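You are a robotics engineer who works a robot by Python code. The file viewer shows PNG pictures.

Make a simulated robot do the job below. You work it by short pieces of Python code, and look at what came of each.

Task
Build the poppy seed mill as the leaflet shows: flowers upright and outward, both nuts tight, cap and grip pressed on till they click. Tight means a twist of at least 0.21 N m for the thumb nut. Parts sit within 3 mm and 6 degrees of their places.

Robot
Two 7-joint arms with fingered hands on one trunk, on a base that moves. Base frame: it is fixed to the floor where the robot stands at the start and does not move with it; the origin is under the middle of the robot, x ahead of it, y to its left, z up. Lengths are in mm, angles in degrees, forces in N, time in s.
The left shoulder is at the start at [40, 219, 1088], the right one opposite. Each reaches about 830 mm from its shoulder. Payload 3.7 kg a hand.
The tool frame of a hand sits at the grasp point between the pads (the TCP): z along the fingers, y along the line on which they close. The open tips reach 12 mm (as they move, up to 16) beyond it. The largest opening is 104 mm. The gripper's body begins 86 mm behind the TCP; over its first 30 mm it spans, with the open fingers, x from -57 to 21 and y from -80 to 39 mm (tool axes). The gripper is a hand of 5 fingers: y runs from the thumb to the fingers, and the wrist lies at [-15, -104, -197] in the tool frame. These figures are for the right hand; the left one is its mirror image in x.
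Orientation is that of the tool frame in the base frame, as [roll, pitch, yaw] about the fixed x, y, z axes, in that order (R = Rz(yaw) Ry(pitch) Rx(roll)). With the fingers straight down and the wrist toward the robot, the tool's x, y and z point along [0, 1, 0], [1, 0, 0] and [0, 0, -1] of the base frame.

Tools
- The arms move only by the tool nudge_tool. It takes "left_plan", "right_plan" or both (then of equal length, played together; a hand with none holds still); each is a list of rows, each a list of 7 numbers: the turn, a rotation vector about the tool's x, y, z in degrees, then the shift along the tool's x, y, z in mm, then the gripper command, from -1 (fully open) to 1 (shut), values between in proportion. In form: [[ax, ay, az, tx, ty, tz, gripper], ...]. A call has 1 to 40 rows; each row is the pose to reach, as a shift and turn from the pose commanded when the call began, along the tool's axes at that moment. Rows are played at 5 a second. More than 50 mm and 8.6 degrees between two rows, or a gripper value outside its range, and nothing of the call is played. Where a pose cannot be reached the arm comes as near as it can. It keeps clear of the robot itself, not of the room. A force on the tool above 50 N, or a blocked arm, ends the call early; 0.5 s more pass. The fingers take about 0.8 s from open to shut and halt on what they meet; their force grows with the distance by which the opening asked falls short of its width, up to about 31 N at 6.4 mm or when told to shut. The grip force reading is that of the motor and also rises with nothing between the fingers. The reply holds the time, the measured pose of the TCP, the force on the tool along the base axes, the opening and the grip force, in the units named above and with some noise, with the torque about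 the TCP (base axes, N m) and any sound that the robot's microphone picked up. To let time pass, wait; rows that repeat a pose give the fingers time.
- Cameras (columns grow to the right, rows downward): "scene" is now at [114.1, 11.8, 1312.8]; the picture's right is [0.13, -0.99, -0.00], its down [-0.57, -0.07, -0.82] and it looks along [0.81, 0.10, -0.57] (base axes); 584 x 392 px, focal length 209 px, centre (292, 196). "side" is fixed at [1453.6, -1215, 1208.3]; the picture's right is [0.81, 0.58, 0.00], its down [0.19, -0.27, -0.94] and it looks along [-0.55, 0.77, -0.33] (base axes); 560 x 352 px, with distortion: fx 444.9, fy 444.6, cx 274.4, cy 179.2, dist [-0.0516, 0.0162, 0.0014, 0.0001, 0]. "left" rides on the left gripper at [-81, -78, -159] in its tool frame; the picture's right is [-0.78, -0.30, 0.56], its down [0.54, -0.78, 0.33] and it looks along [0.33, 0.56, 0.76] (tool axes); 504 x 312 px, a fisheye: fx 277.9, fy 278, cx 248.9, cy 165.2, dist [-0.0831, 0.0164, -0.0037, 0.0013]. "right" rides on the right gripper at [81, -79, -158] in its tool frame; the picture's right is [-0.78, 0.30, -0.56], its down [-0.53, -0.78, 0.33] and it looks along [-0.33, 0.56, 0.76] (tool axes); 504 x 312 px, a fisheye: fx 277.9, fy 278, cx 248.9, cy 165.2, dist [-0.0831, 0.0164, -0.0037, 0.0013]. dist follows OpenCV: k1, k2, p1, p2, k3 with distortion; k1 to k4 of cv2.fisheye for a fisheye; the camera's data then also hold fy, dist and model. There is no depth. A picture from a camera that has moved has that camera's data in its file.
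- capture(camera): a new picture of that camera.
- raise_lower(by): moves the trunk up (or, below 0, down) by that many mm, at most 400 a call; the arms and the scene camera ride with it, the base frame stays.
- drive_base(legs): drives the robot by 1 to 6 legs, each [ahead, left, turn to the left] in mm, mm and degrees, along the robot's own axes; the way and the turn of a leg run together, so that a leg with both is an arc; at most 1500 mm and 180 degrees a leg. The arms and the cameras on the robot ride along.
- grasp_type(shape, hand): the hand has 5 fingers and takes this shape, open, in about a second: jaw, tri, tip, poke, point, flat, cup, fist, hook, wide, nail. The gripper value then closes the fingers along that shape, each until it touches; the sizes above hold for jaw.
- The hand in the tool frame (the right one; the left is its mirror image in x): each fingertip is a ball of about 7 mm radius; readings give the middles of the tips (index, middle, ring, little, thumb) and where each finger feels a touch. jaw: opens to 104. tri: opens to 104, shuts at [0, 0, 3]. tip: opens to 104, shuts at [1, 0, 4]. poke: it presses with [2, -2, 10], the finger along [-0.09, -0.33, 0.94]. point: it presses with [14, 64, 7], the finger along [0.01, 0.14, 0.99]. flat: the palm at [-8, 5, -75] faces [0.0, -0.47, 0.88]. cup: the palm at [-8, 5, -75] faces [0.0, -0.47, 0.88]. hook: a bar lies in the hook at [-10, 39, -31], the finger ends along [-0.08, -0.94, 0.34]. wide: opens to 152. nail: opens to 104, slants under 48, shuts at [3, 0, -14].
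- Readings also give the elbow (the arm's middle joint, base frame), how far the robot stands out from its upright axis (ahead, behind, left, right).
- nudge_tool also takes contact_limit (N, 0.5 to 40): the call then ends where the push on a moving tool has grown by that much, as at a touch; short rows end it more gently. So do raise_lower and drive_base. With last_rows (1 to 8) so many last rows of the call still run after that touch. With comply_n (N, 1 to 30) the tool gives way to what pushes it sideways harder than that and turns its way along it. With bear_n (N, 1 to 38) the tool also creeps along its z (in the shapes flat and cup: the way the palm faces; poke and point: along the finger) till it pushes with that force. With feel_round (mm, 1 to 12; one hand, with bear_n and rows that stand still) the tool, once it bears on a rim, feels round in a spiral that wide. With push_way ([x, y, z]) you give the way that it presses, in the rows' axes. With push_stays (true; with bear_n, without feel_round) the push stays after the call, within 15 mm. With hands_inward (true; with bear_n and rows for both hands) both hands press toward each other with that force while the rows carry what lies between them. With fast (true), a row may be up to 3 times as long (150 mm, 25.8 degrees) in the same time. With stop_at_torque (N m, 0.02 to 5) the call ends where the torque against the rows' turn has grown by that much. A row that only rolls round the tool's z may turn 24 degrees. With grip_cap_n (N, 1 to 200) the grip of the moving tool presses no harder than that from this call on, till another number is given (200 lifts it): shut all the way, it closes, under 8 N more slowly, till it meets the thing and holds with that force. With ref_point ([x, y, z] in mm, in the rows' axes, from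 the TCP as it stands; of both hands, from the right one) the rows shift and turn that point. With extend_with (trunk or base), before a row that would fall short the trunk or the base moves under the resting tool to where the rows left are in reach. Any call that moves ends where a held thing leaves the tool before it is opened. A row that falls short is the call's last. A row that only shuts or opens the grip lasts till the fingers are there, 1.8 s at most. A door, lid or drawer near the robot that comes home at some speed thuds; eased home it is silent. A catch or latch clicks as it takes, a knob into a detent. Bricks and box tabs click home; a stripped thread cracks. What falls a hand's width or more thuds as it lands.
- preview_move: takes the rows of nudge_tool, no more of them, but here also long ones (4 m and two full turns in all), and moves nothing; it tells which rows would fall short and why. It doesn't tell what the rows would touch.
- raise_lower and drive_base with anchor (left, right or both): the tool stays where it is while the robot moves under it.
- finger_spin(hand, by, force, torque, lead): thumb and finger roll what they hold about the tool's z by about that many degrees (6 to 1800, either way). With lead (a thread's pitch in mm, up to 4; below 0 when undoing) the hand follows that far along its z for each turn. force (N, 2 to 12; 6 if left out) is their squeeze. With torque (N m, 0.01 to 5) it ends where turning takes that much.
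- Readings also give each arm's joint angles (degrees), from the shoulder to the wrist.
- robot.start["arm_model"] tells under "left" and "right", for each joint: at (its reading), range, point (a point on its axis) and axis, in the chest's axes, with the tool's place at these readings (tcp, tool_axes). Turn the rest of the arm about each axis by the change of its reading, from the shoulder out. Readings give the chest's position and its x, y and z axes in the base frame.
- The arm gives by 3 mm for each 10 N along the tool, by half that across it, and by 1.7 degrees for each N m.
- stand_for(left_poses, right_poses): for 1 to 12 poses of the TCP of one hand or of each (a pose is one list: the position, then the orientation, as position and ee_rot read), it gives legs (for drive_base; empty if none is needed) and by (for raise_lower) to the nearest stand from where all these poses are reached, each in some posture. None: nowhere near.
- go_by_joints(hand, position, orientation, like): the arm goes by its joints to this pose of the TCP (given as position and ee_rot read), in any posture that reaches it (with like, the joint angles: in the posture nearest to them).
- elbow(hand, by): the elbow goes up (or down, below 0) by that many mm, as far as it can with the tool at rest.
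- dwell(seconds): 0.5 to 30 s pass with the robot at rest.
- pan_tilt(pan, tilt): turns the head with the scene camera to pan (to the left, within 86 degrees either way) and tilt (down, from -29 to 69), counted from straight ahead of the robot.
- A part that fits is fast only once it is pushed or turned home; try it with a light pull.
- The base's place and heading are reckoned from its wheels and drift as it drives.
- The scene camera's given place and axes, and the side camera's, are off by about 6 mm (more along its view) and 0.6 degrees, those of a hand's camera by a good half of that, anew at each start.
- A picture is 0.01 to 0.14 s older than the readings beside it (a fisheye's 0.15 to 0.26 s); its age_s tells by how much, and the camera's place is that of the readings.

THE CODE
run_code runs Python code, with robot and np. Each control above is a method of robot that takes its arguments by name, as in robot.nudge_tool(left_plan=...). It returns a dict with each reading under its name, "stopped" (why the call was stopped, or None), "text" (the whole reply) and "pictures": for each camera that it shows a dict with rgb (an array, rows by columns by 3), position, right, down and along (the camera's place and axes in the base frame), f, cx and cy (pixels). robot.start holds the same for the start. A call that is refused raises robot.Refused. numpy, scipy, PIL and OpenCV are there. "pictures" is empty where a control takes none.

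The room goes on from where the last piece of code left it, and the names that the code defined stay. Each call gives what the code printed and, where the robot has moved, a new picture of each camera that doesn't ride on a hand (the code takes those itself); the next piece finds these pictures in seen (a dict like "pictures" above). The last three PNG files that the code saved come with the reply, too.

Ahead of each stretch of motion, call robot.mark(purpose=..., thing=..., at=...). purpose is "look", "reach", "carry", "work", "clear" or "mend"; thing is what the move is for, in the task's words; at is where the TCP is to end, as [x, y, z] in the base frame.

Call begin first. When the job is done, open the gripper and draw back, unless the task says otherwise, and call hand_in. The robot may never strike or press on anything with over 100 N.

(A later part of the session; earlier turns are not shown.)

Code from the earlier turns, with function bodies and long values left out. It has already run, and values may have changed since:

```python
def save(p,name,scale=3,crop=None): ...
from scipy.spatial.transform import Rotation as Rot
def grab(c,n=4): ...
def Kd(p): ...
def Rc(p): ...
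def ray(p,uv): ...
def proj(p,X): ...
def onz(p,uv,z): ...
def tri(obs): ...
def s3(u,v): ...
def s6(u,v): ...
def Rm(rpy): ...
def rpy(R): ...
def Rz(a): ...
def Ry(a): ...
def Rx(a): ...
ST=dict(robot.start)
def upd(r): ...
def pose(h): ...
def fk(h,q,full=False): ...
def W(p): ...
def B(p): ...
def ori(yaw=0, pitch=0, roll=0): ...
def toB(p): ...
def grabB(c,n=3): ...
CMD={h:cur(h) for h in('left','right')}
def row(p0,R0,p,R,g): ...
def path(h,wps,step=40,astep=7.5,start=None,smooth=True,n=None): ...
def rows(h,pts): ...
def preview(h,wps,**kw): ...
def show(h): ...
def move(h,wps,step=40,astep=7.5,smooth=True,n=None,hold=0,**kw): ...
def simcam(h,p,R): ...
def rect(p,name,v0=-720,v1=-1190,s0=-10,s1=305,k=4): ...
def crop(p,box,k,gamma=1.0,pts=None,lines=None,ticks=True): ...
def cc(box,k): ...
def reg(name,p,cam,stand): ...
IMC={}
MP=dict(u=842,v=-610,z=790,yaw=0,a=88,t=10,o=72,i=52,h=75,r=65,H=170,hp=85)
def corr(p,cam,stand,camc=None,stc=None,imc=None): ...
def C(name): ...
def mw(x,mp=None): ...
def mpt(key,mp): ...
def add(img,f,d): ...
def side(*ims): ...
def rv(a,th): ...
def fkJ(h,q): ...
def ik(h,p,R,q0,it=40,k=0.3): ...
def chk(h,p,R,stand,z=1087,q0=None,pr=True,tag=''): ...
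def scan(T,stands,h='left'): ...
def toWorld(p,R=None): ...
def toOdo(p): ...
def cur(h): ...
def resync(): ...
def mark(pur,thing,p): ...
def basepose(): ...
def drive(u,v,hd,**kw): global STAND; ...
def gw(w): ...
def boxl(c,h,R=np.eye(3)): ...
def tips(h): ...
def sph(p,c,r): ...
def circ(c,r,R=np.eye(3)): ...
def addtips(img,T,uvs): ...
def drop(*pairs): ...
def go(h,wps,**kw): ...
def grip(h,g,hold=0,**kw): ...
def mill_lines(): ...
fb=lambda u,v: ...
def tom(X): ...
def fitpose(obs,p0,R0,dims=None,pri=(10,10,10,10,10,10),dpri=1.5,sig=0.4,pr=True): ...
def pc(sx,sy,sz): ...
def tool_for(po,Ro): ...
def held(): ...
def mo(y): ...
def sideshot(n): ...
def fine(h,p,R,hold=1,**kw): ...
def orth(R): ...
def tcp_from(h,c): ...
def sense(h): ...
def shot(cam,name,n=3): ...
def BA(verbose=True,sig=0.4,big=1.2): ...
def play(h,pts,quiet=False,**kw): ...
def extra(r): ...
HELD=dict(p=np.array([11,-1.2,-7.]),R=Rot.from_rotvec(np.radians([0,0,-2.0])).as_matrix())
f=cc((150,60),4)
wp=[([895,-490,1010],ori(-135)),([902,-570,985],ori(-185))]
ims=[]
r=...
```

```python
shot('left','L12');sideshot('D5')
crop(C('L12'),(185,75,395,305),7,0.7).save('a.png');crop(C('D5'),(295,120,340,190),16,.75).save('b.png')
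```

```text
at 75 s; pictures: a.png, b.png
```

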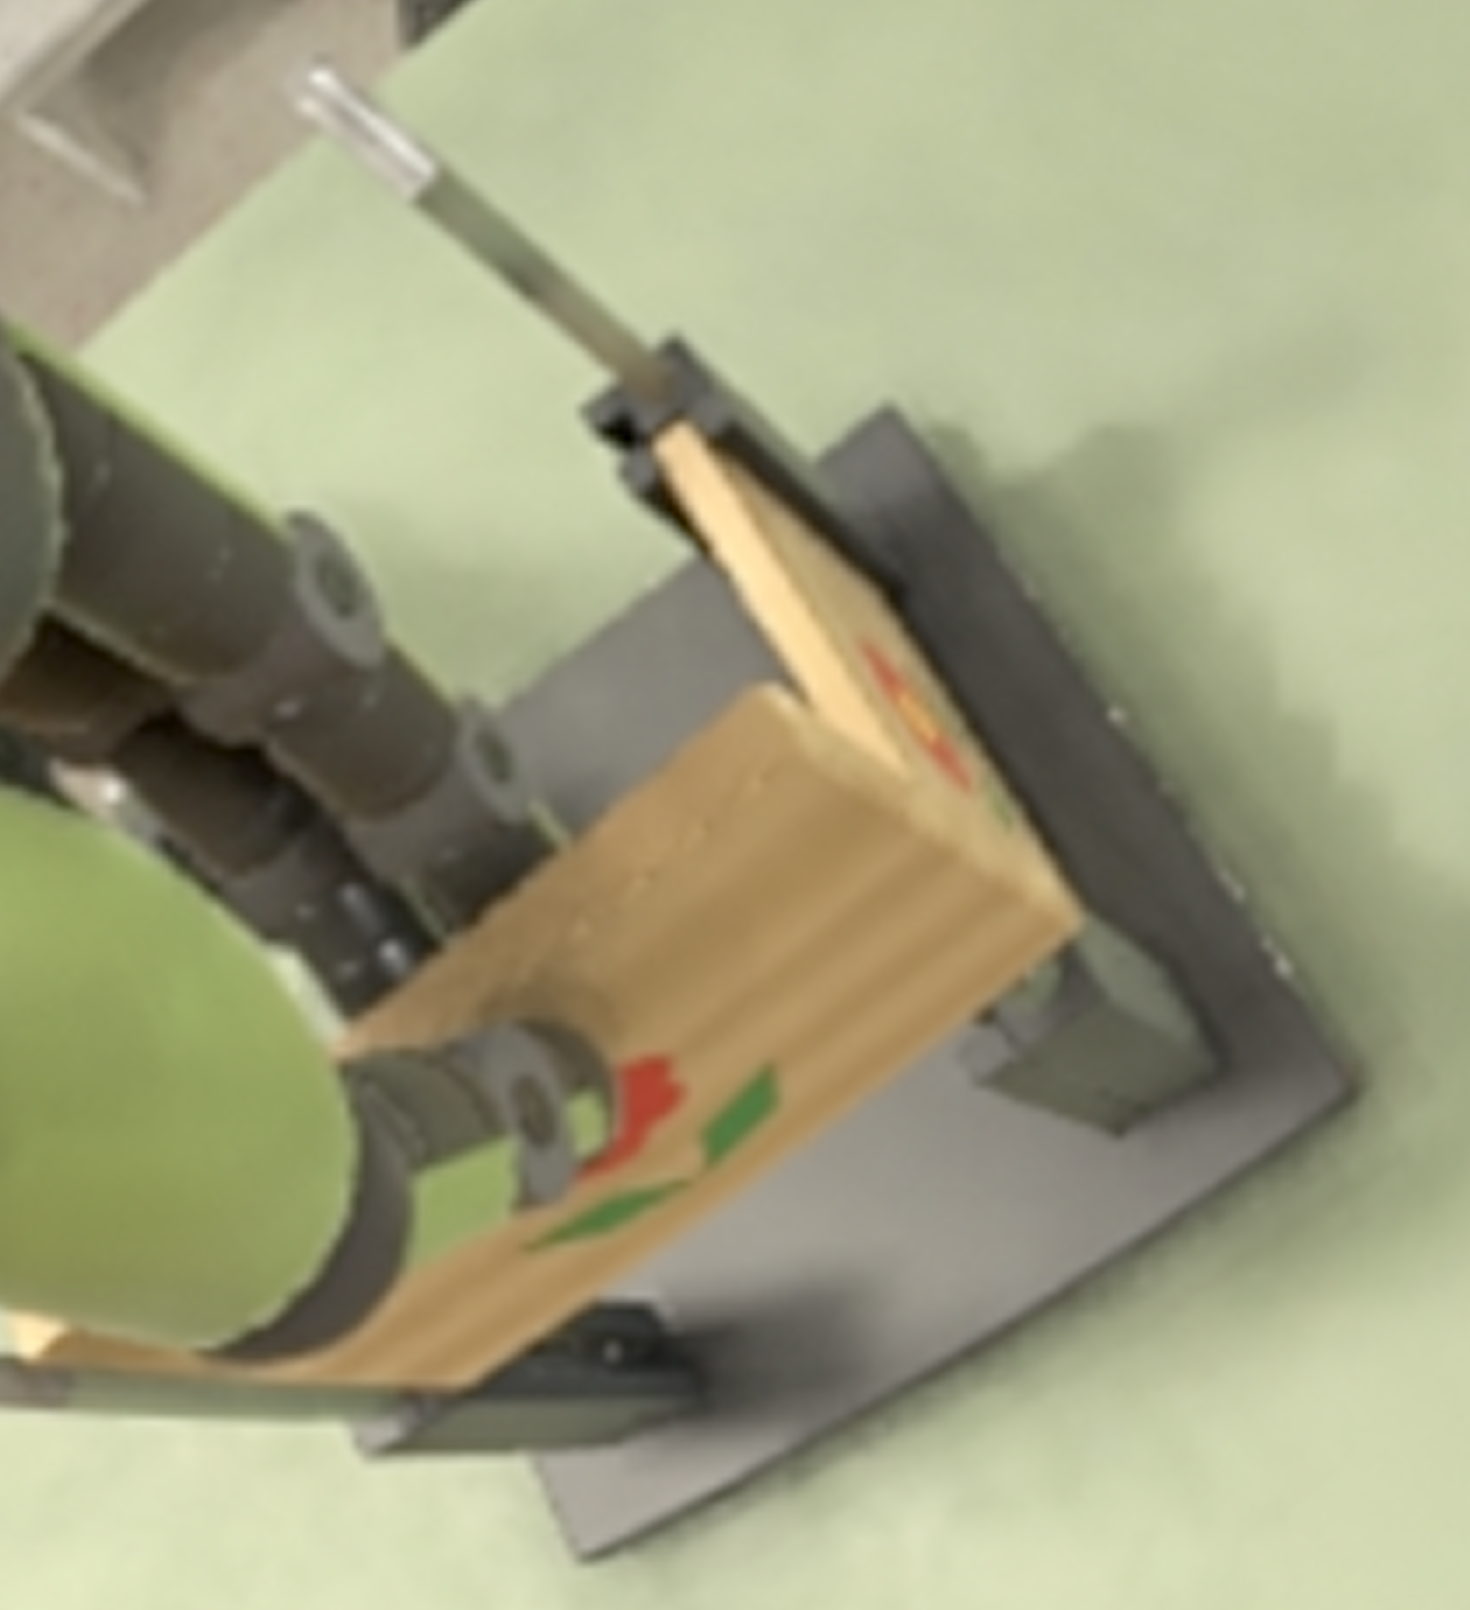

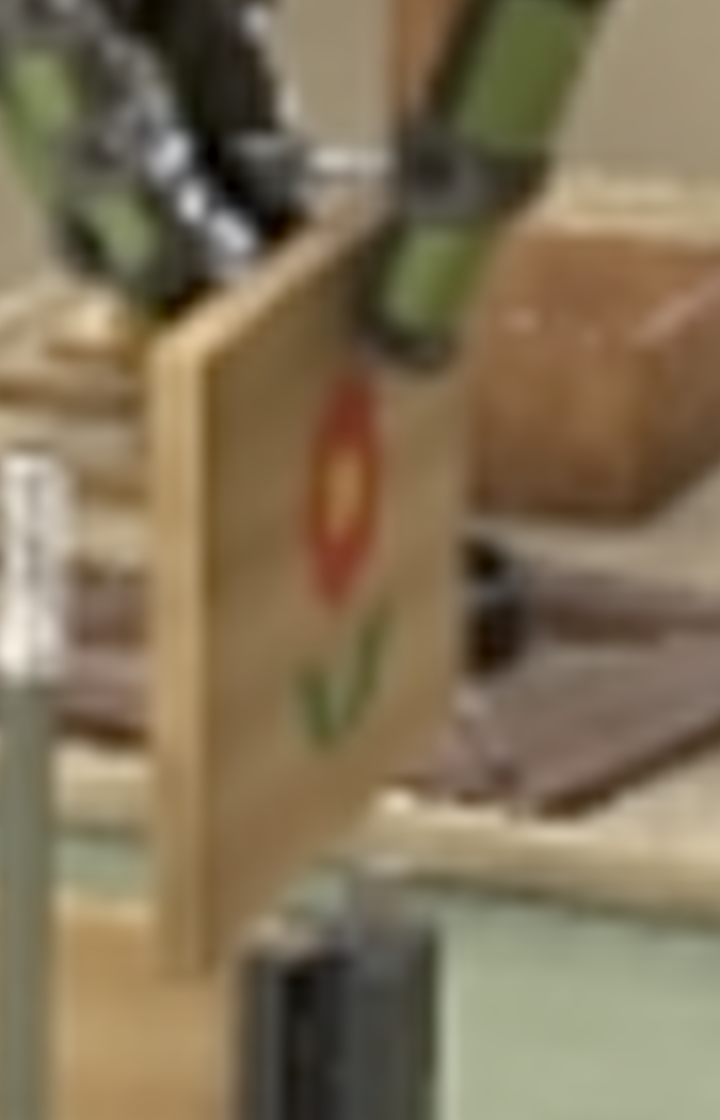

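```python
f=cc((185,75),7);fd=cc((295,120),16)
drop(('L10','a,a,0'),('L10','o,o,0'))
add('L12',f,{'-o,o,h':(678,330),'-o,i,h':(578,410),'-i,i,h':(626,492),'-a,a,0':(890,402),'a,a,0':(1358,1078),'a,-a,0':(583,1555),'-r,r,H':(306,85),'o,i,h':(972,1083),'o,o,h':(1100,1003),'o,i,0':(1120,1138),'o,o,0':(1220,1070),'o,-o,h':(372,1455)})
BA();IMC['D5']=IMC['D'];cL=C('L12');cD=C('D5')
PD=np.array([110.5,7.5,82.8])
obs=[(cL,pc(-1,1,0),f(768,683)),(cL,pc(-1,-1,0),f(797,745)),(cL,pc(-1,-1,1),f(1082,922)),(cL,pc(1,-1,1),f(460,1390)),(cL,pc(1,-1,0),f(30,1360)),
 (cD,pc(1,1,0),fd(148,345)),(cD,pc(1,-1,0),fd(205,362)),(cD,pc(1,-1,1),fd(212,975)),(cD,pc(1,1,1),fd(155,965)),(cD,[0,-3.75,32],fd(340,490)),(cD,pc(-1,-1,1),fd(462,722))]
def fithold(obs,p0,R0=np.eye(3),dims=None,h='left',**kw):
    p,R=cur(h);pp,RP,d=fitpose(obs,p+R@np.array(p0,float),R@R0,dims,**kw)
    HELD.update(p=R.T@(pp-p),R=R.T@RP);print('held',HELD['p'].round(1),Rot.from_matrix(HELD['R']).as_rotvec(degrees=True).round(1));return d
fithold(obs,[11,-2,-7],dims=PD,pri=(10,5,8,5,1.5,3),dpri=0.4)
def st():
    po,Ro=held();print('top',tom(po).round(1),'bottom',tom(po+Ro@[0,0,PD[2]]).round(1),'yaw',np.degrees(np.arctan2(Ro[1,1],Ro[0,1])).round(1));return tom(po+Ro@[0,0,PD[2]])
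st()
zb=MP['h']+3+PD[2]
CMD['left']=cur('left')
wp=[tool_for(mw([60,1,zb+14]),mo(-180)),tool_for(mw([60,0.3,zb+2]),mo(-180))]
r=preview('left',wp+[tool_for(mw([60,0,PD[2]-2]),mo(-180))],step=12,astep=3)
```

```text
tips L3 [0.2 0. ] tips L4 [0.4 0.2] tips L9b [-0.4 -0.1] 
rms {'D': 0.28, 'L0': 0.29, 'L1': 0.37, 'L10': 0.43, 'L12': 0.7, 'L2': 0.37, 'L3': 0.34, 'L4': 0.18, 'L6': 0.49, 'L8': 0.36, 'L9b': 0.15, 'R0': 0.21, 'R1': 0.36, 'R4': 0.41, 'S0': 0.28, 'S1': 0.33}
  big L12 -i,i,h [1.3 0.4]
  big L12 a,a,0 [-1.1  1.7]
MP {'u': 837.1, 'v': -599.7, 'z': 794.4, 'yaw': -0.2, 'a': 89.1, 't': 12.3, 'o': 70.5, 'i': 49.0, 'h': 84.7, 'r': 63.0, 'H': 186.7, 'hp': 95.4}
cam {'left': [-0.16, -0.29, 0.1, -0.13, -0.11, 2.28]} st [-3.91  1.99 -0.5 ]
fit [ 1.1 -1.4 -8.3  2.9 -1.9  1.6] dims [110.4   7.4  82.6] sd [0.2 0.2 0.2 0.2 0.2 0.3 0.3 0.3 0.3] res [-0.8  0.1  0.7 -0.4  0.1  0.3 -0.2 -0.4 -0.1  0.   0.2  0.5  0.1 -0.2
 -0.1  0.1  0.1  0.4  0.2 -0.3  0.1  0.1]
held [13.9 -3.9 -5.4] [ 1.1 -1.4 -8.3]
top [ 67.3  20.  195.2] bottom [ 69.2  22.  112.4] yaw -176.8
11 rows: every row is in reach
left fingertips at the last pose, as now bent (base frame): [[976.0, -421.0, 866.0], [978.0, -438.0, 867.0], [980.0, -454.0, 871.0], [983.0, -469.0, 885.0], [995.0, -426.0, 867.0]]
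at 75 s; pictures: scene, side
```

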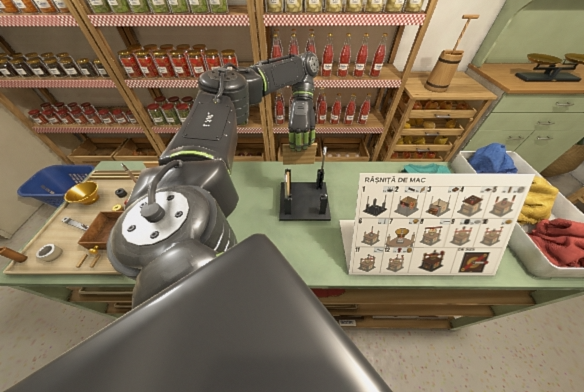

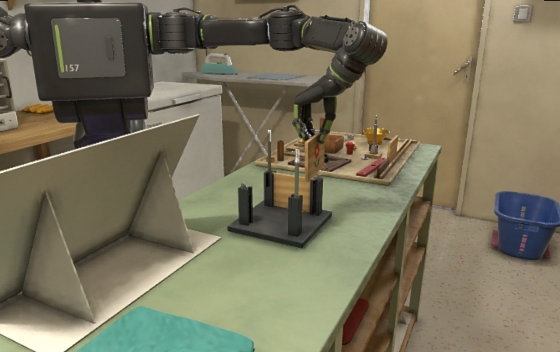

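```python
move('left',[tool_for(mw([60,2,zb+14]),mo(-180))],step=12,astep=3,hold=1);st()
fine('left',*tool_for(mw([60,0,zb]),mo(-180)),hold=3);st()
def panel_lines():
    po,Ro=held();return boxl(po+Ro@[0,0,PD[2]/2],PD/2,Ro)
def groove_lines():
    L=[];h=MP['h']
    for a in(0,90,180,270):
        Q=Rz(a)
        for s in(-1,1):
            L.append(([mw(Q@np.array([x,s*y,h])) for x,y in[(55.5,49),(55.5,56.6),(64.6,56.6),(64.6,49)]],(255,0,255)))
    return L
shot('left','L13');sideshot('D6')
crop(C('L13'),(185,125,375,300),8,0.7,lines=panel_lines()+mill_lines()+groove_lines()).save('a.png');crop(C('D6'),(280,130,335,215),13,.75,lines=panel_lines()).save('b.png')
```

```text
left t 75.7 pos [ 896.  -580.8  973.8] err [0.7 2.9 0.7] rot err [-0.   0.1  0.1] F [ 0.3  0.2 -0.1] T [-0.01 -0.02 -0.01] w 1.5 gf 9.6 q [91.7, 56.1, -100.3, 44.9, 119.4, -115.5, -144.5]
  | left_touch: [[-7.2, 2.5, 4.1], [10.0, 0.0, 3.7], [27.3, -1.8, 0.2], -, [0.2, -6.5, 3.0]] | left joints allow a turn about the tool's z of: [30.0, -300.0]
top [ 60.7   4.9 185.2] bottom [ 60.7   4.9 102.4] yaw 179.9
left t 76.8 pos [ 895.  -588.1  959.4] err [-0.2 -2.3  0.3] rot err [0.  0.1 0. ] F [ 0.8 -0.  -0.2] T [0.   0.02 0.  ] w 1.5 gf 9.7 q [91.5, 54.9, -103.6, 44.1, 121.5, -113.3, -145.5]
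  | left_mean force: [0.15, 0.21, -0.8] | left_touch: [[-6.9, 3.3, 4.4], [9.7, 0.4, 4.1], [27.2, -2.0, -0.3], -, [0.0, -6.1, 2.9]] | left joints allow a turn about the tool's z of: [30.0, -300.0]
top [ 59.8  -2.3 170.8] bottom [59.6 -2.3 88. ] yaw 179.9
at 77 s; pictures: scene, side, a.png, b.png
```

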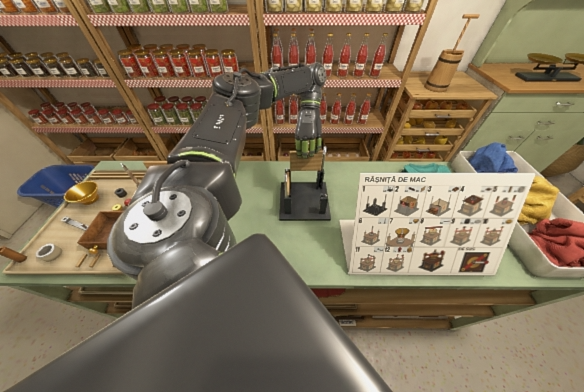

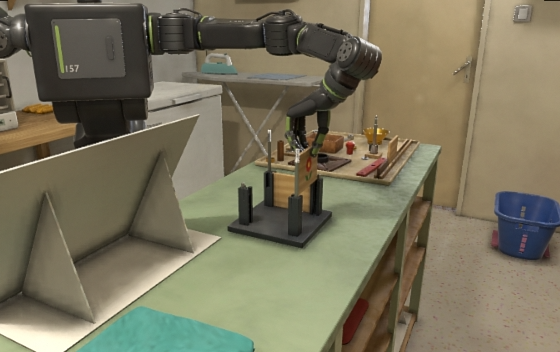

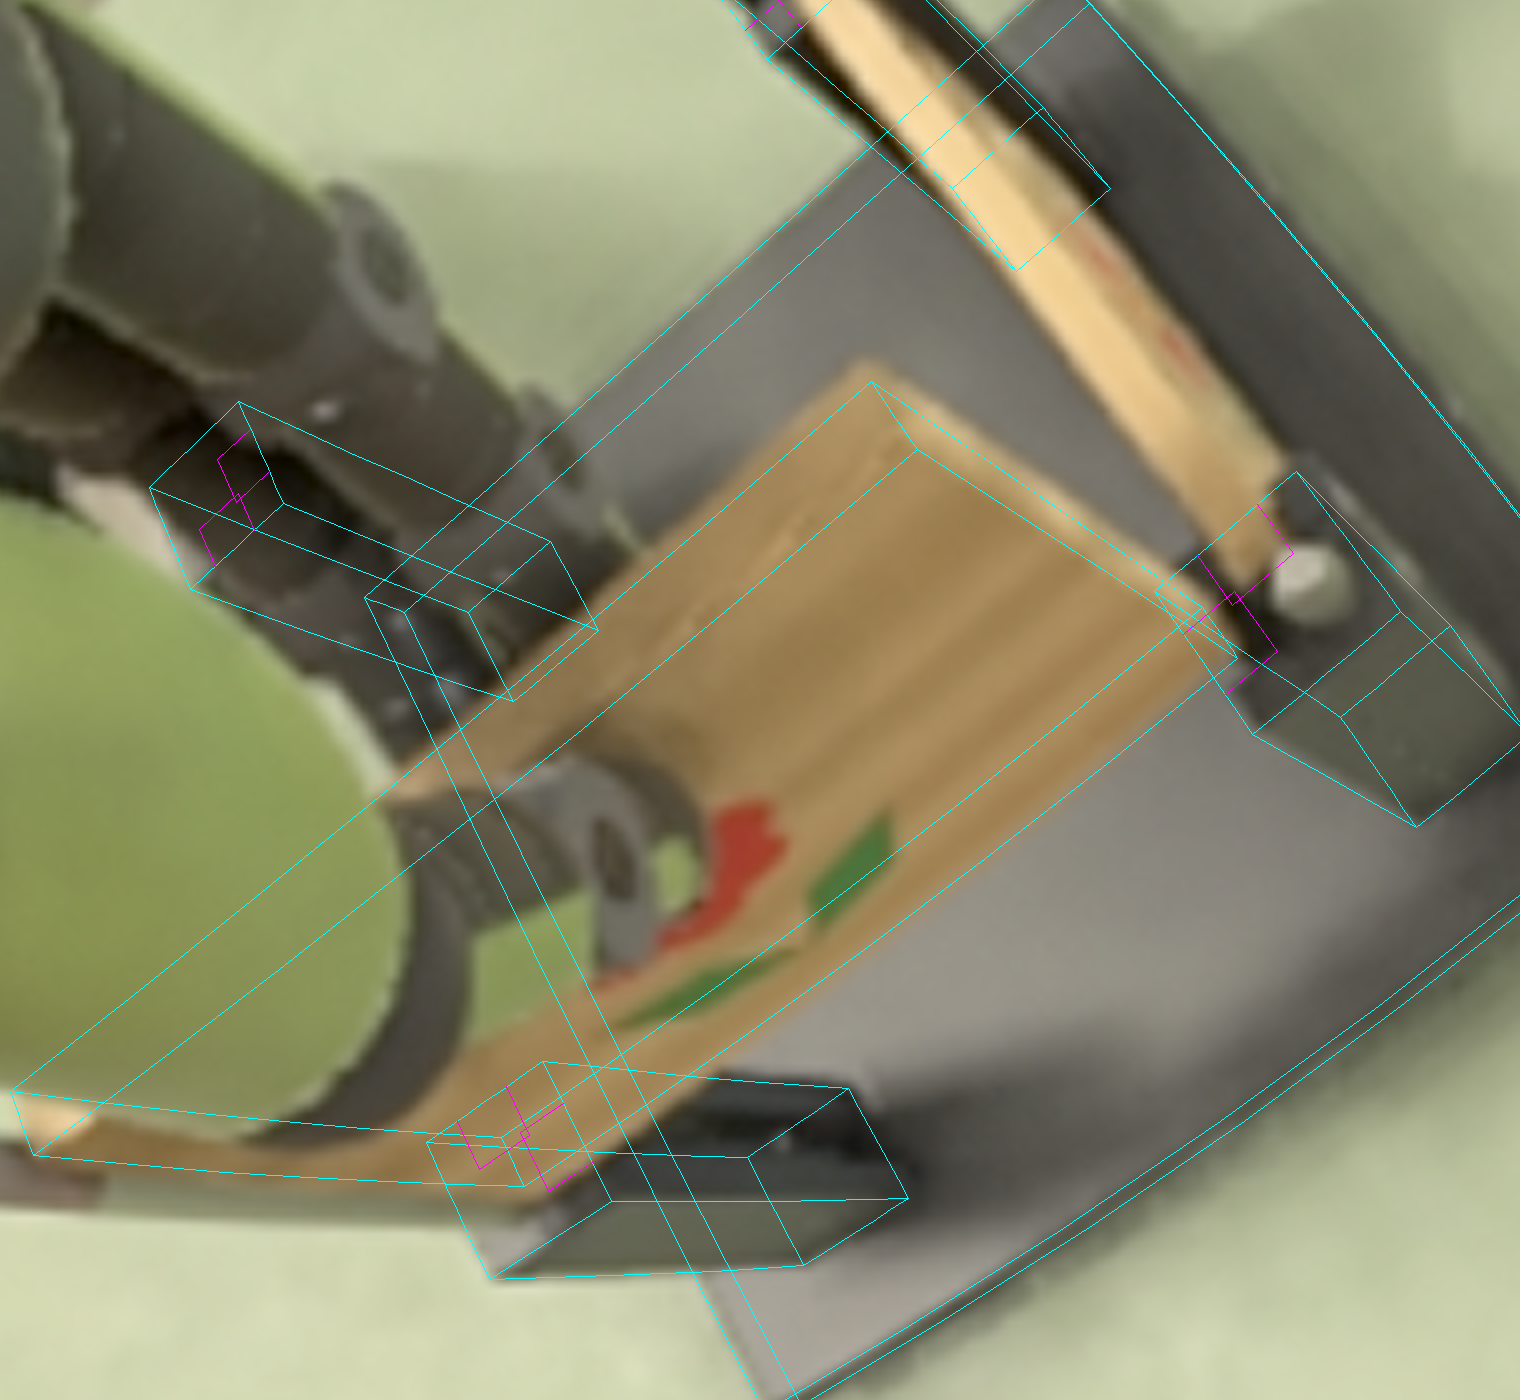

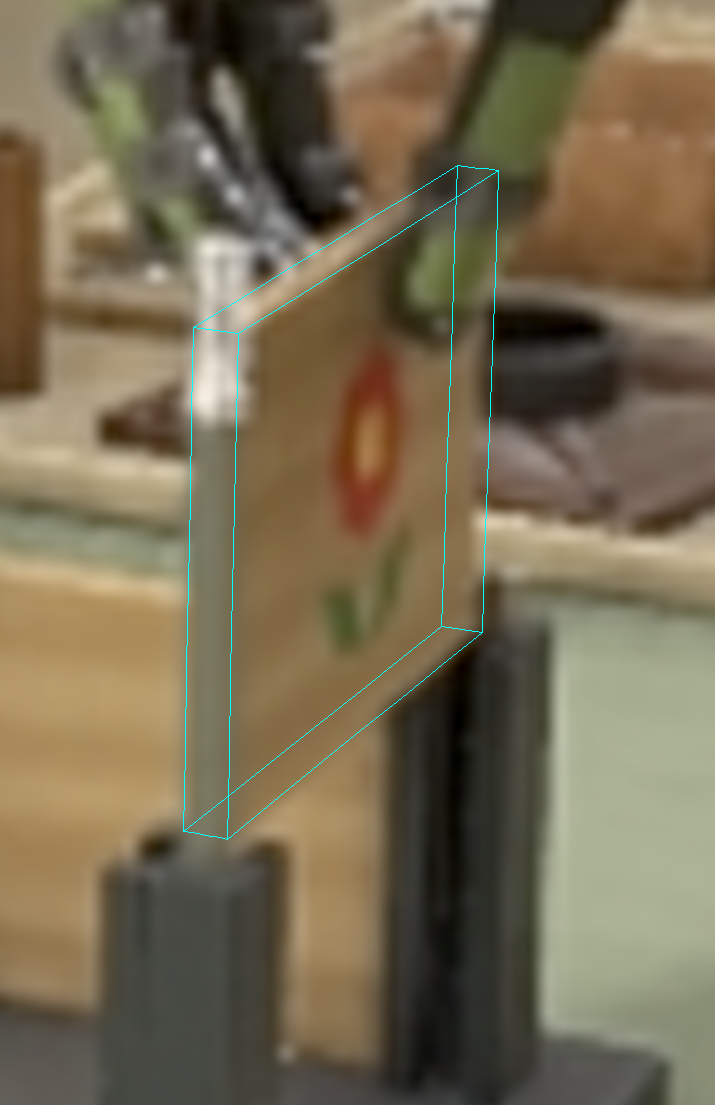

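```python
f=cc((185,125),8);fd=cc((280,130),13);cL=C('L13');cD=C('D6')
obs=[(cL,pc(-1,1,0),f(867,358)),(cL,pc(-1,-1,0),f(908,428)),(cL,pc(-1,-1,1),f(1238,645)),(cL,pc(1,-1,1),f(525,1203)),(cL,pc(1,-1,0),f(40,1157)),(cD,[0,-3.75,32],fd(368,448)),(cD,pc(-1,-1,1),fd(478,630))]
fithold(obs,HELD['p'],HELD['R'],dims=PD,pri=(1.5,.5,4,.7,1.5,.5),dpri=0.2);st()
fine('left',*tool_for(mw([60,0,zb-1]),mo(-180)),hold=1);b=st()
if abs(b[0]-60)<0.7 and abs(b[1])<1.0:
    r=move('left',[tool_for(mw([60,0,zb-18]),mo(-180))],step=3,contact_limit=3);st()
```

```text
fit [ 0.8  0.3 -1.5 -0.5  0.8  0.2] dims [110.6   7.5  82.7] sd [0.2 0.2 0.2 0.2 0.3 0.3 0.2 0.2 0.2] res [-0.4  0.3  0.4 -0.4 -0.4  0.5  0.7 -0.6 -0.3  0.3  0.  -0.8 -0.1  0.2]
held [13.5 -3.  -5.2] [ 1.9 -1.2 -9.8]
top [ 59.   -1.9 170.6] bottom [59.9 -2.2 87.8] yaw -178.6
left t 77.7 pos [ 895.  -586.   958.8] err [-1.3  0.2  0.4] rot err [ 0.1 -0.1 -0.2] F [-0.3  0.1  0.2] T [ 0.01 -0.01  0.  ] w 1.5 gf 9.8 q [91.1, 53.8, -103.7, 42.2, 120.9, -114.8, -147.8]
  | left_touch: [[-7.6, 2.5, 3.6], [9.6, 0.0, 3.7], [26.8, -1.8, -0.4], -, [-0.2, -6.3, 3.4]] | left joints allow a turn about the tool's z of: [30.0, -300.0]
top [ 58.6   0.2 169.9] bottom [58.7  0.3 87.1] yaw 179.6
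at 78 s; pictures: scene, side
```

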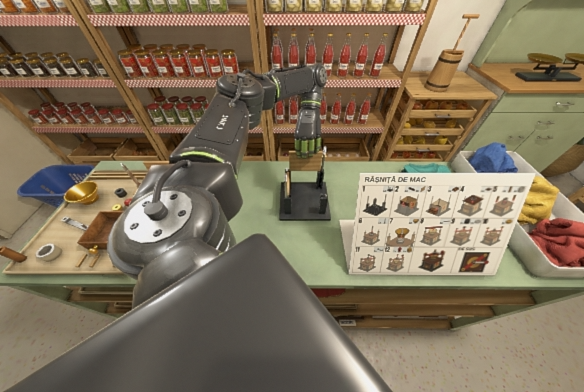

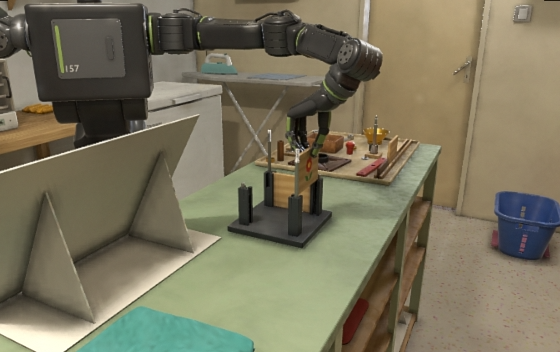

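```python
fine('left',*tool_for(mw([60,0,zb-1.5]),mo(-180)),hold=1);b=st()
if abs(b[0]-60)<0.8 and abs(b[1])<1.1:
    r=move('left',[tool_for(mw([60,0,zb-18]),mo(-180))],step=3,contact_limit=3);st()
shot('left','L14')
crop(C('L14'),(185,125,375,300),6,0.7,lines=panel_lines()+groove_lines()).save('a.png')
```

```text
left t 78.2 pos [ 897.3 -586.5  956.5] err [ 1.  -0.3 -1.4] rot err [ 0.   0.  -0.3] F [-0.   0.3 -1.5] T [0.02 0.03 0.  ] w 1.5 gf 10.1 q [90.8, 53.3, -103.7, 41.1, 120.7, -114.9, -148.5]
  | left_touch: [[-7.0, 3.2, 4.0], [10.6, -0.4, 4.0], [26.4, -2.0, -0.5], -, [-0.1, -5.9, 2.9]] | left joints allow a turn about the tool's z of: [30.0, -300.0]
top [ 60.9  -0.3 167.6] bottom [60.9 -0.3 84.8] yaw 179.5
at 78 s; pictures: scene, side, a.png
```

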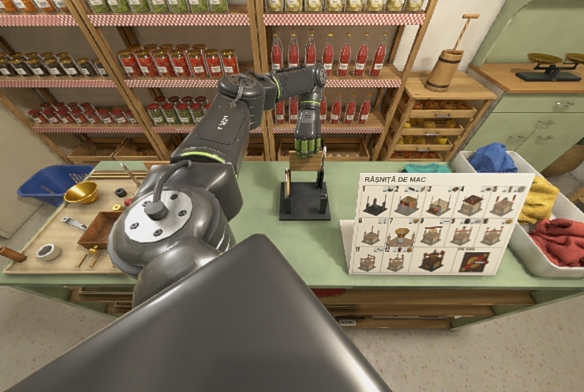

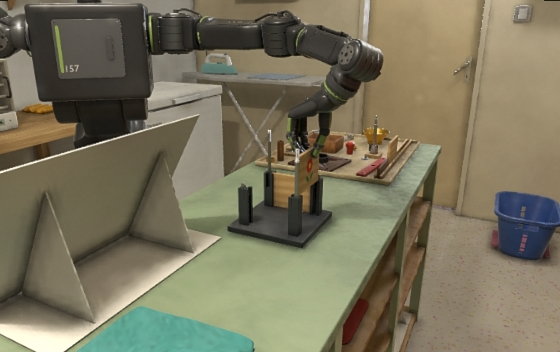

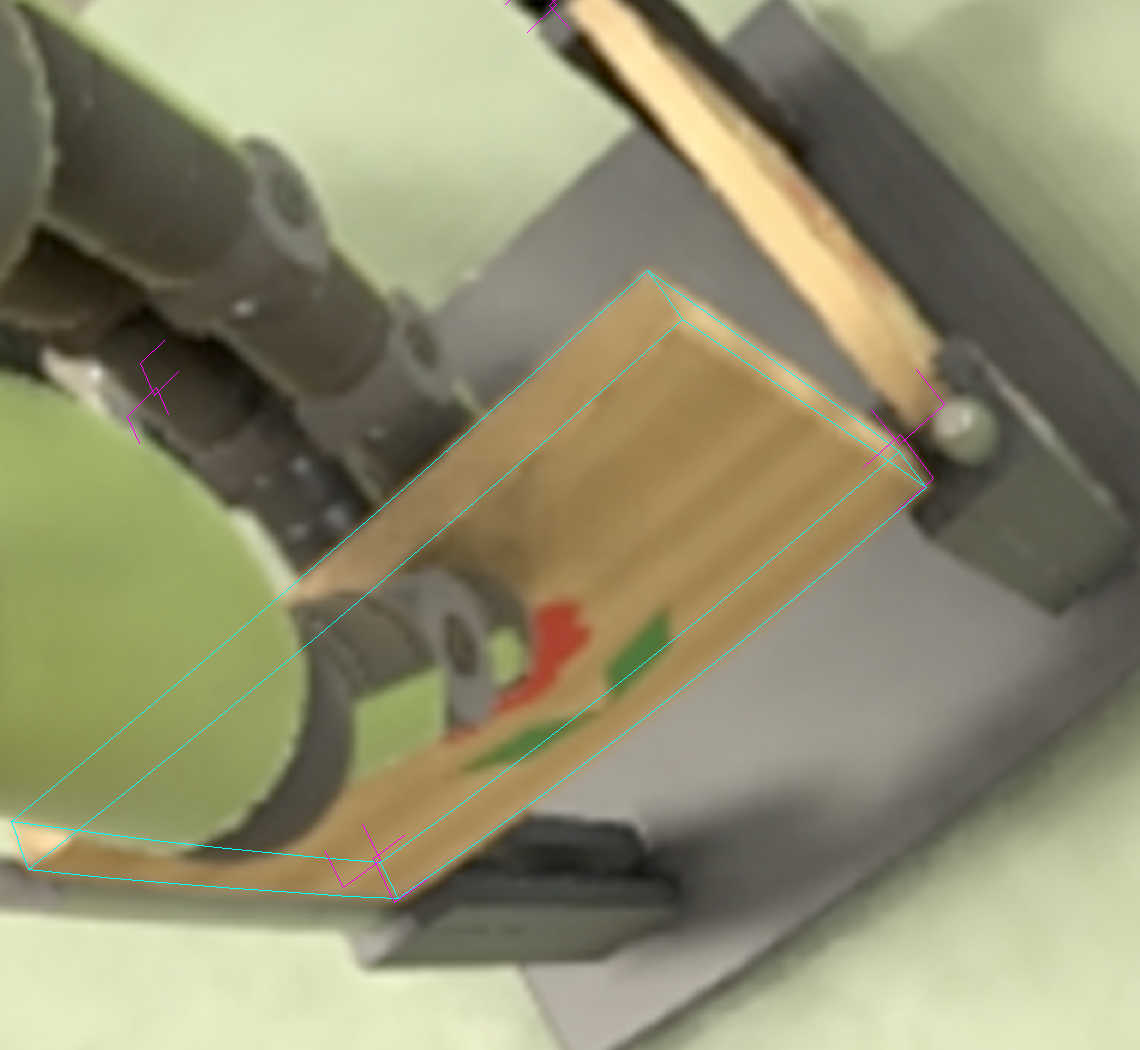

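```python
CMD['left']=cur('left')
r=move('left',[tool_for(mw([60.1,0,zb-4]),mo(-180)),tool_for(mw([60.1,0,zb-18]),mo(-180))],step=3,contact_limit=3);b=st()
if not r['stopped']:
    CMD['left']=cur('left')
    r=move('left',[tool_for(mw([60,0,PD[2]-4]),mo(-180))],step=5,contact_limit=5);st()
shot('left','L15')
crop(C('L15'),(185,60,420,312),5,0.7,lines=panel_lines()+groove_lines()).save('a.png')
```

```text
left t 79.5 pos [ 897.2 -586.4  954. ] err [0. 0. 0.] rot err [0. 0. 0.] F [0.2 0.7 0.5] T [ 0.03 -0.02  0.01] w 2.2 gf 9.8 q [90.2, 53.4, -103.3, 40.9, 120.7, -114.7, -148.2]
  | left_touch: [[-7.7, 2.8, 4.1], [10.0, -0.1, 3.8], [26.6, -1.9, -1.1], -, [-0.8, -6.2, 2.8]] | left joints allow a turn about the tool's z of: [30.0, -300.0] | stopped in row 4 (left hand): the force on the tool changed by as much as was asked; the commanded pose now lies on the row's line, as far along as the tool got
top [ 61.   -0.3 165. ] bottom [60.8 -0.1 82.2] yaw -179.8
at 79 s; pictures: scene, side, a.png
```

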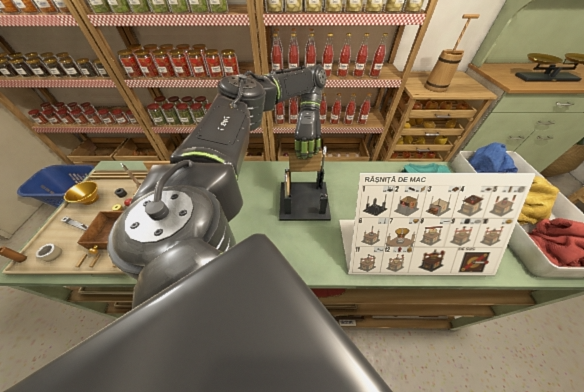

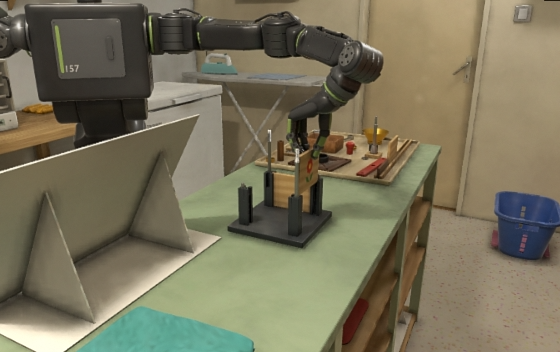

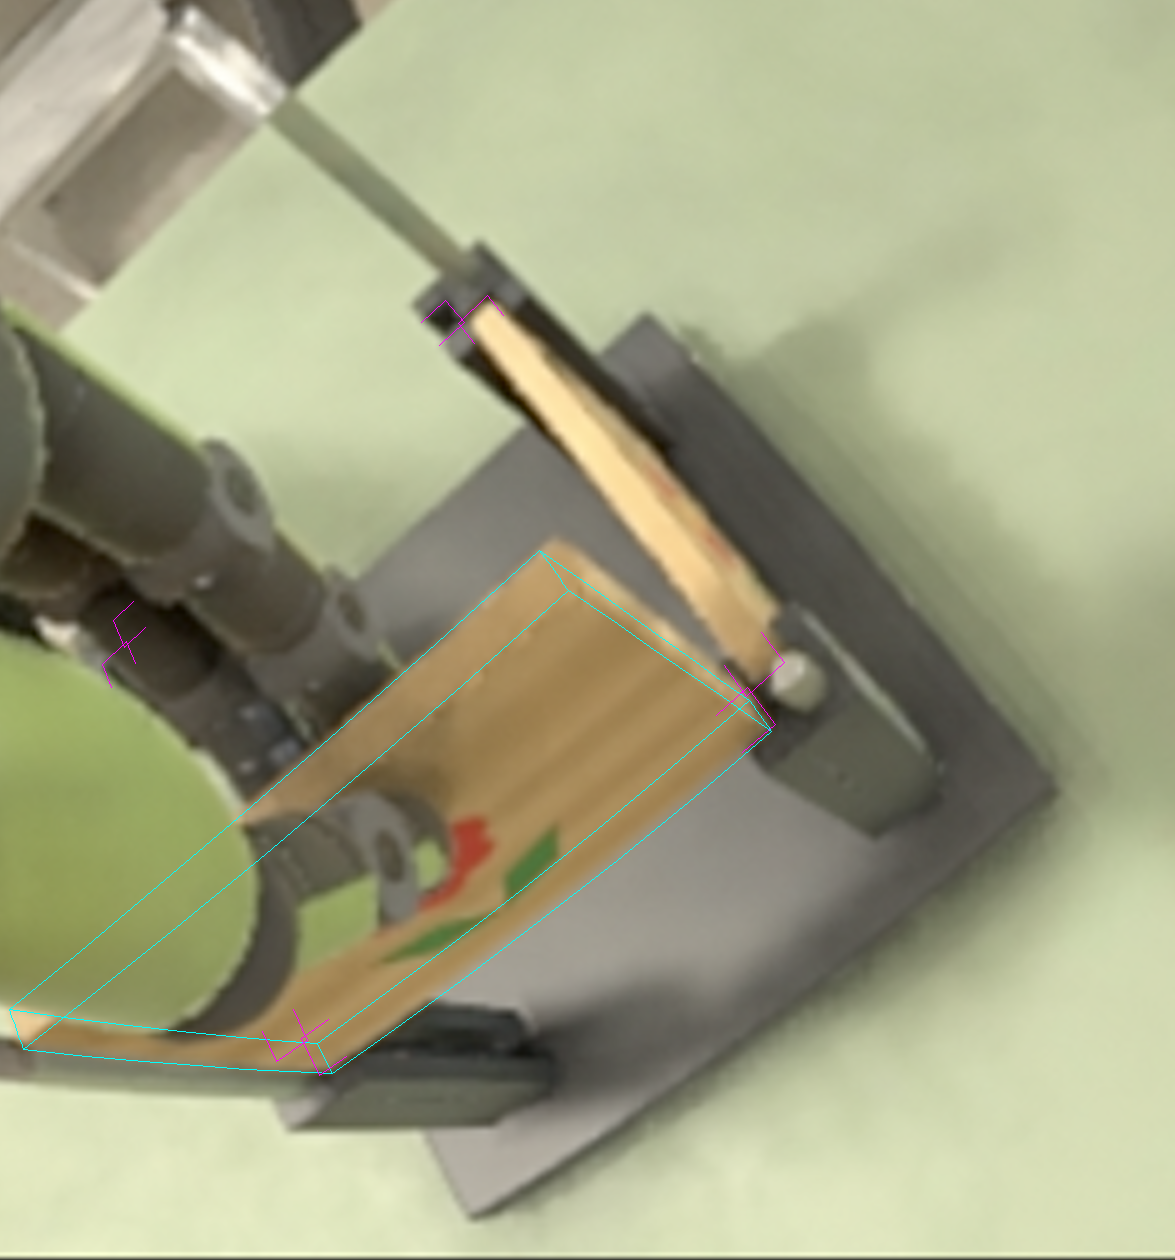

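```python
cL=C('L15');cD=sideshot('D7')
side(crop(cL,(230,255,300,295),14,0.55),crop(cL,(310,170,375,232),14,0.55)).save('a.png')
crop(cD,(282,130,330,210),14,.6).save('b.png')
```

```text
at 79 s; pictures: a.png, b.png
```

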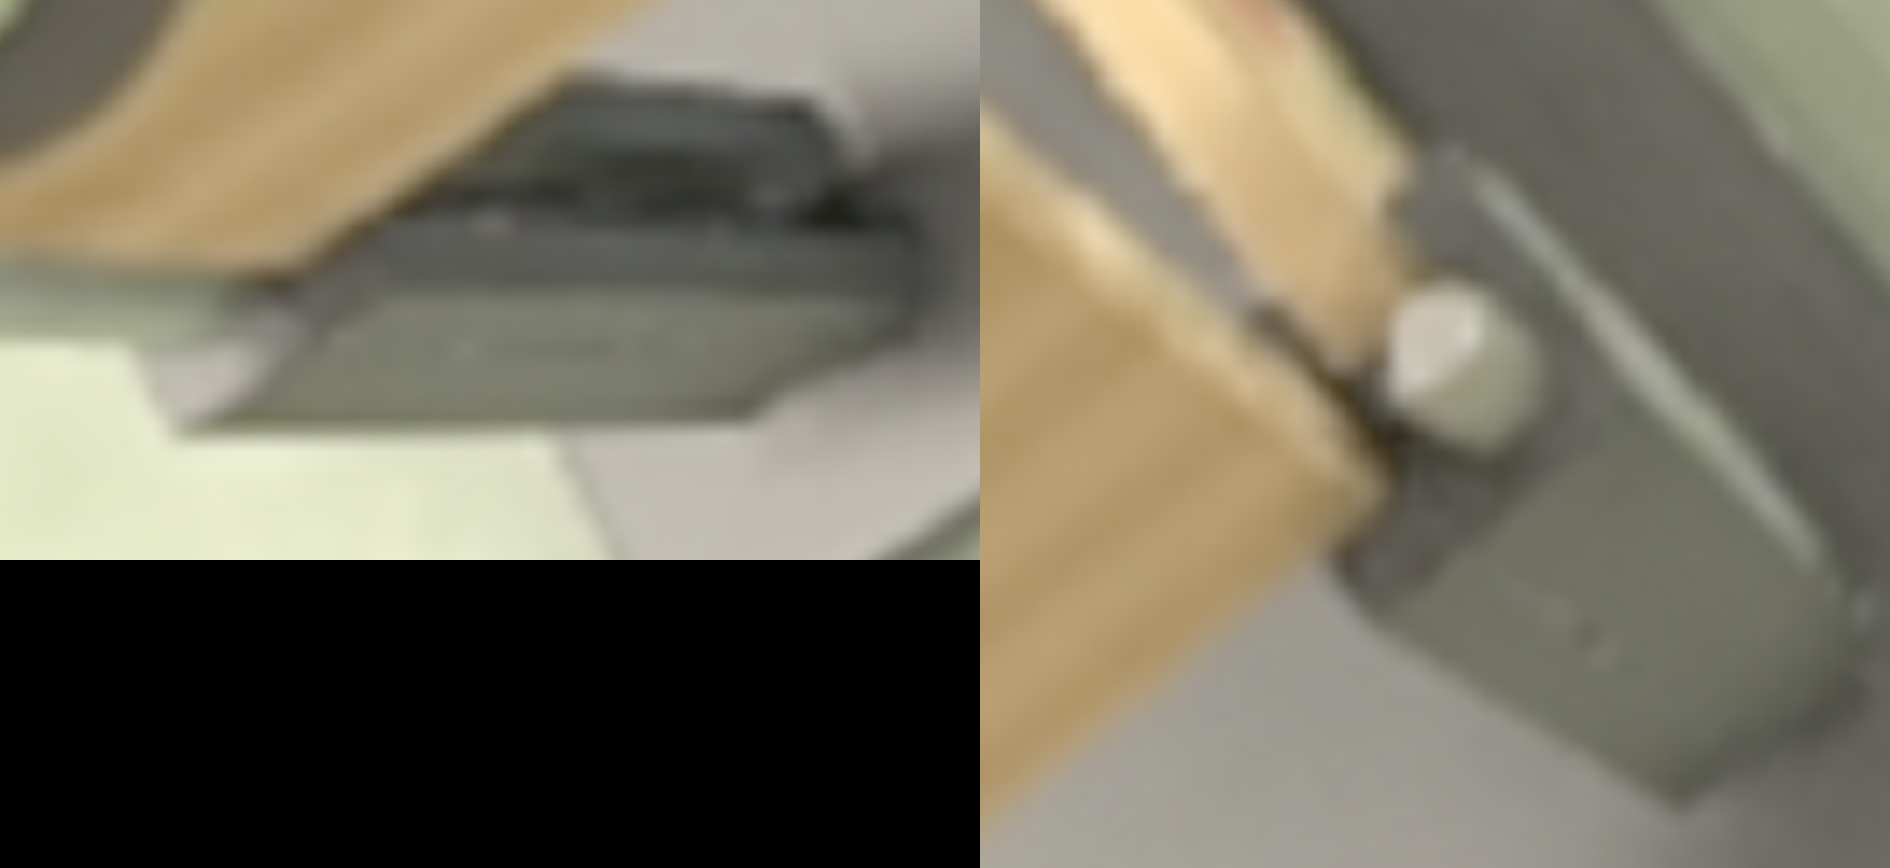

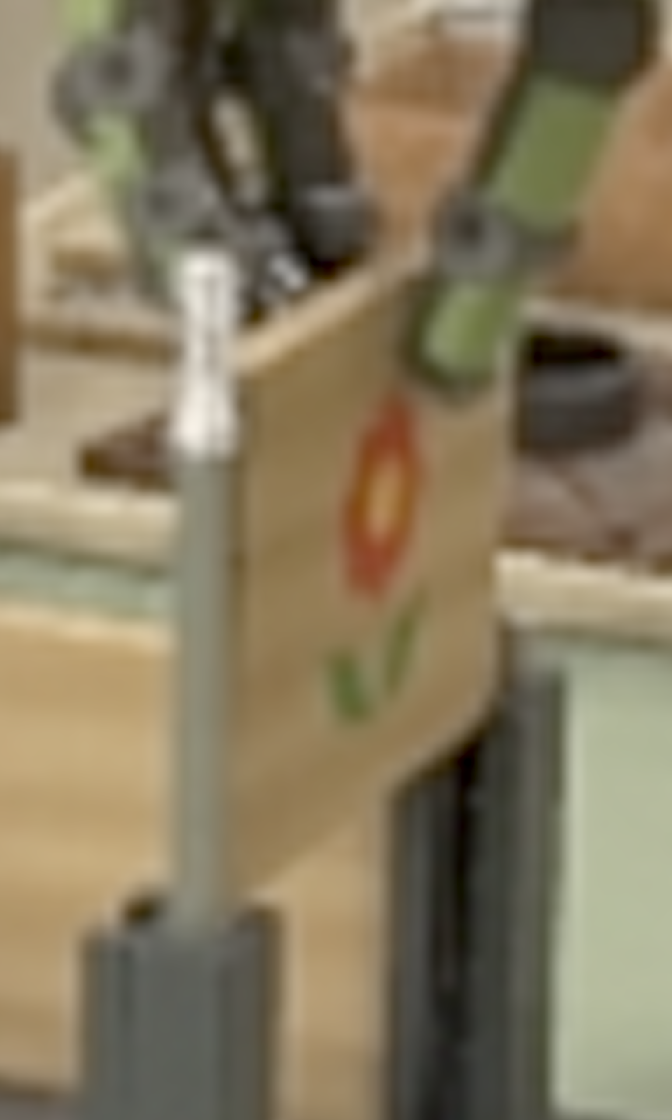

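```python
fa=cc((230,255),14);fb=lambda u,v:(310+(u-980)/14,170+v/14);f5=cc((185,60),5);fd=cc((282,130),14)
add('L15',fa,{'o,-o,h':(172,437),'o,-i,h':(385,298),'o,-i,0':(912,328),'o,-o,0':(752,420)})
add('L15',fb,{'o,i,h':(1372,620),'o,o,h':(1600,420),'i,o,h':(1452,145),'o,i,0':(1680,808),'r,r,hp':(1435,335)})
add('L15',f5,{'-o,o,h':(480,238),'-o,i,h':(412,303),'-a,a,0':(648,311),'a,-a,0':(470,1216),'-r,r,H':(183,25)})
drop(('L12','a,a,0'),('L12','-i,i,h'))
BA();cL=C('L15');IMC['D7']=IMC['D'];cD=C('D7')
obs=[(cL,pc(-1,1,0),f5(556,537)),(cL,pc(-1,-1,0),f5(585,575)),(cL,pc(-1,-1,1),fb(1388,490)),(cL,pc(1,-1,1),fa(288,270)),(cL,pc(1,-1,0),f5(42,1043)),(cD,[0,-3.75,32],fd(381,498))]
fithold(obs,HELD['p'],HELD['R'],dims=PD,pri=(1.5,3,3,2,1.5,1.5),dpri=0.2);st()
po,Ro=held();print([tom(po+Ro@np.array(pc(a,b,1)(PD))).round(1) for a in(-1,1) for b in(-1,1)])
```

```text
tips L3 [0.2 0. ] tips L4 [0.4 0.2] tips L9b [-0.4 -0.1] 
rms {'D': 0.29, 'L0': 0.29, 'L1': 0.36, 'L10': 0.44, 'L12': 0.53, 'L15': 0.84, 'L2': 0.37, 'L3': 0.34, 'L4': 0.18, 'L6': 0.5, 'L8': 0.37, 'L9b': 0.15, 'R0': 0.21, 'R1': 0.35, 'R4': 0.41, 'S0': 0.28, 'S1': 0.33}
  big L15 o,-i,0 [ 1.2 -2.2]
  big L15 o,o,h [ 2.4 -1.4]
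MP {'u': 837.2, 'v': -599.8, 'z': 794.4, 'yaw': -0.2, 'a': 89.0, 't': 12.3, 'o': 70.5, 'i': 49.0, 'h': 84.8, 'r': 63.0, 'H': 186.4, 'hp': 95.4}
cam {'left': [-0.15, -0.29, 0.1, -0.13, -0.07, 2.22]} st [-3.96  1.31 -0.51]
fit [-0.6  1.7 -1.2 -2.1  0.5  1.4] dims [110.3   7.5  82.7] sd [0.3 0.2 0.2 0.2 0.3 0.5 0.2 0.2 0.2] res [ 0.1 -0.1  0.4  0.1 -0.2 -0.3  0.9  0.  -1.4  0.2 -0.3  1. ]
held [11.5 -2.1 -3.9] [  1.5   0.6 -11. ]
top [ 60.3   1.2 163.6] bottom [59.3 -1.1 80.8] yaw -178.6
[array([61.5, 54.2, 79.3]), array([54. , 54. , 79.4]), array([ 64.6, -56.2,  82.3]), array([ 57.1, -56.4,  82.4])]
at 79 s; pictures: none, as the robot has not moved
```

```python
CMD['left']=cur('left')
z0=163.6
move('left',[tool_for(mw([59.8,0.3,z0+1]),mo(-180))],n=1,hold=1);st()
r=move('left',[tool_for(mw([59.8,0.3,z0-16]),mo(-180))],step=3,contact_limit=3);b=st()
if not r['stopped']:
    CMD['left']=cur('left')
    r=move('left',[tool_for(mw([60,0,PD[2]-5]),mo(-180))],step=5,contact_limit=5);st()
shot('left','L16')
crop(C('L16'),(185,60,420,312),5,0.7,lines=panel_lines()+groove_lines()).save('a.png')
```

```text
left t 80.1 pos [ 896.5 -589.4  957.1] err [-0.5 -1.5  1.8] rot err [-0.1 -0.3  0.1] F [0.4 1.3 0.3] T [-0.   -0.01  0.01] w 2.2 gf 9.5 q [90.8, 52.7, -103.8, 41.7, 119.2, -114.9, -147.9]
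  | left_touch: [[-6.9, 4.0, 4.0], [9.4, 0.0, 4.9], [26.2, -2.2, -0.1], -, [-0.7, -5.7, 3.0]] | left joints allow a turn about the tool's z of: [30.0, -300.0]
top [ 59.3  -1.2 166.4] bottom [59.7 -1.2 83.6] yaw 179.9
left t 81.1 pos [ 895.5 -588.3  954.5] err [0. 0. 0.] rot err [0. 0. 0.] F [0.4 1.  1.4] T [0.01 0.01 0.05] w 2.1 gf 9.8 q [90.7, 53.0, -103.5, 42.2, 119.1, -114.8, -147.7]
  | left_touch: [[-6.1, 4.3, 4.0], [10.1, 0.4, 3.1], [24.9, -2.7, 0.2], -, [-1.3, -5.7, 2.8]] | left joints allow a turn about the tool's z of: [30.0, -300.0] | stopped in row 2 (left hand): the force on the tool changed by as much as was asked; the commanded pose now lies on the row's line, as far along as the tool got
top [ 5.830e+01 -1.000e-01  1.638e+02] bottom [58.7 -0.2 81. ] yaw 179.8
at 81 s; pictures: scene, side, a.png
```

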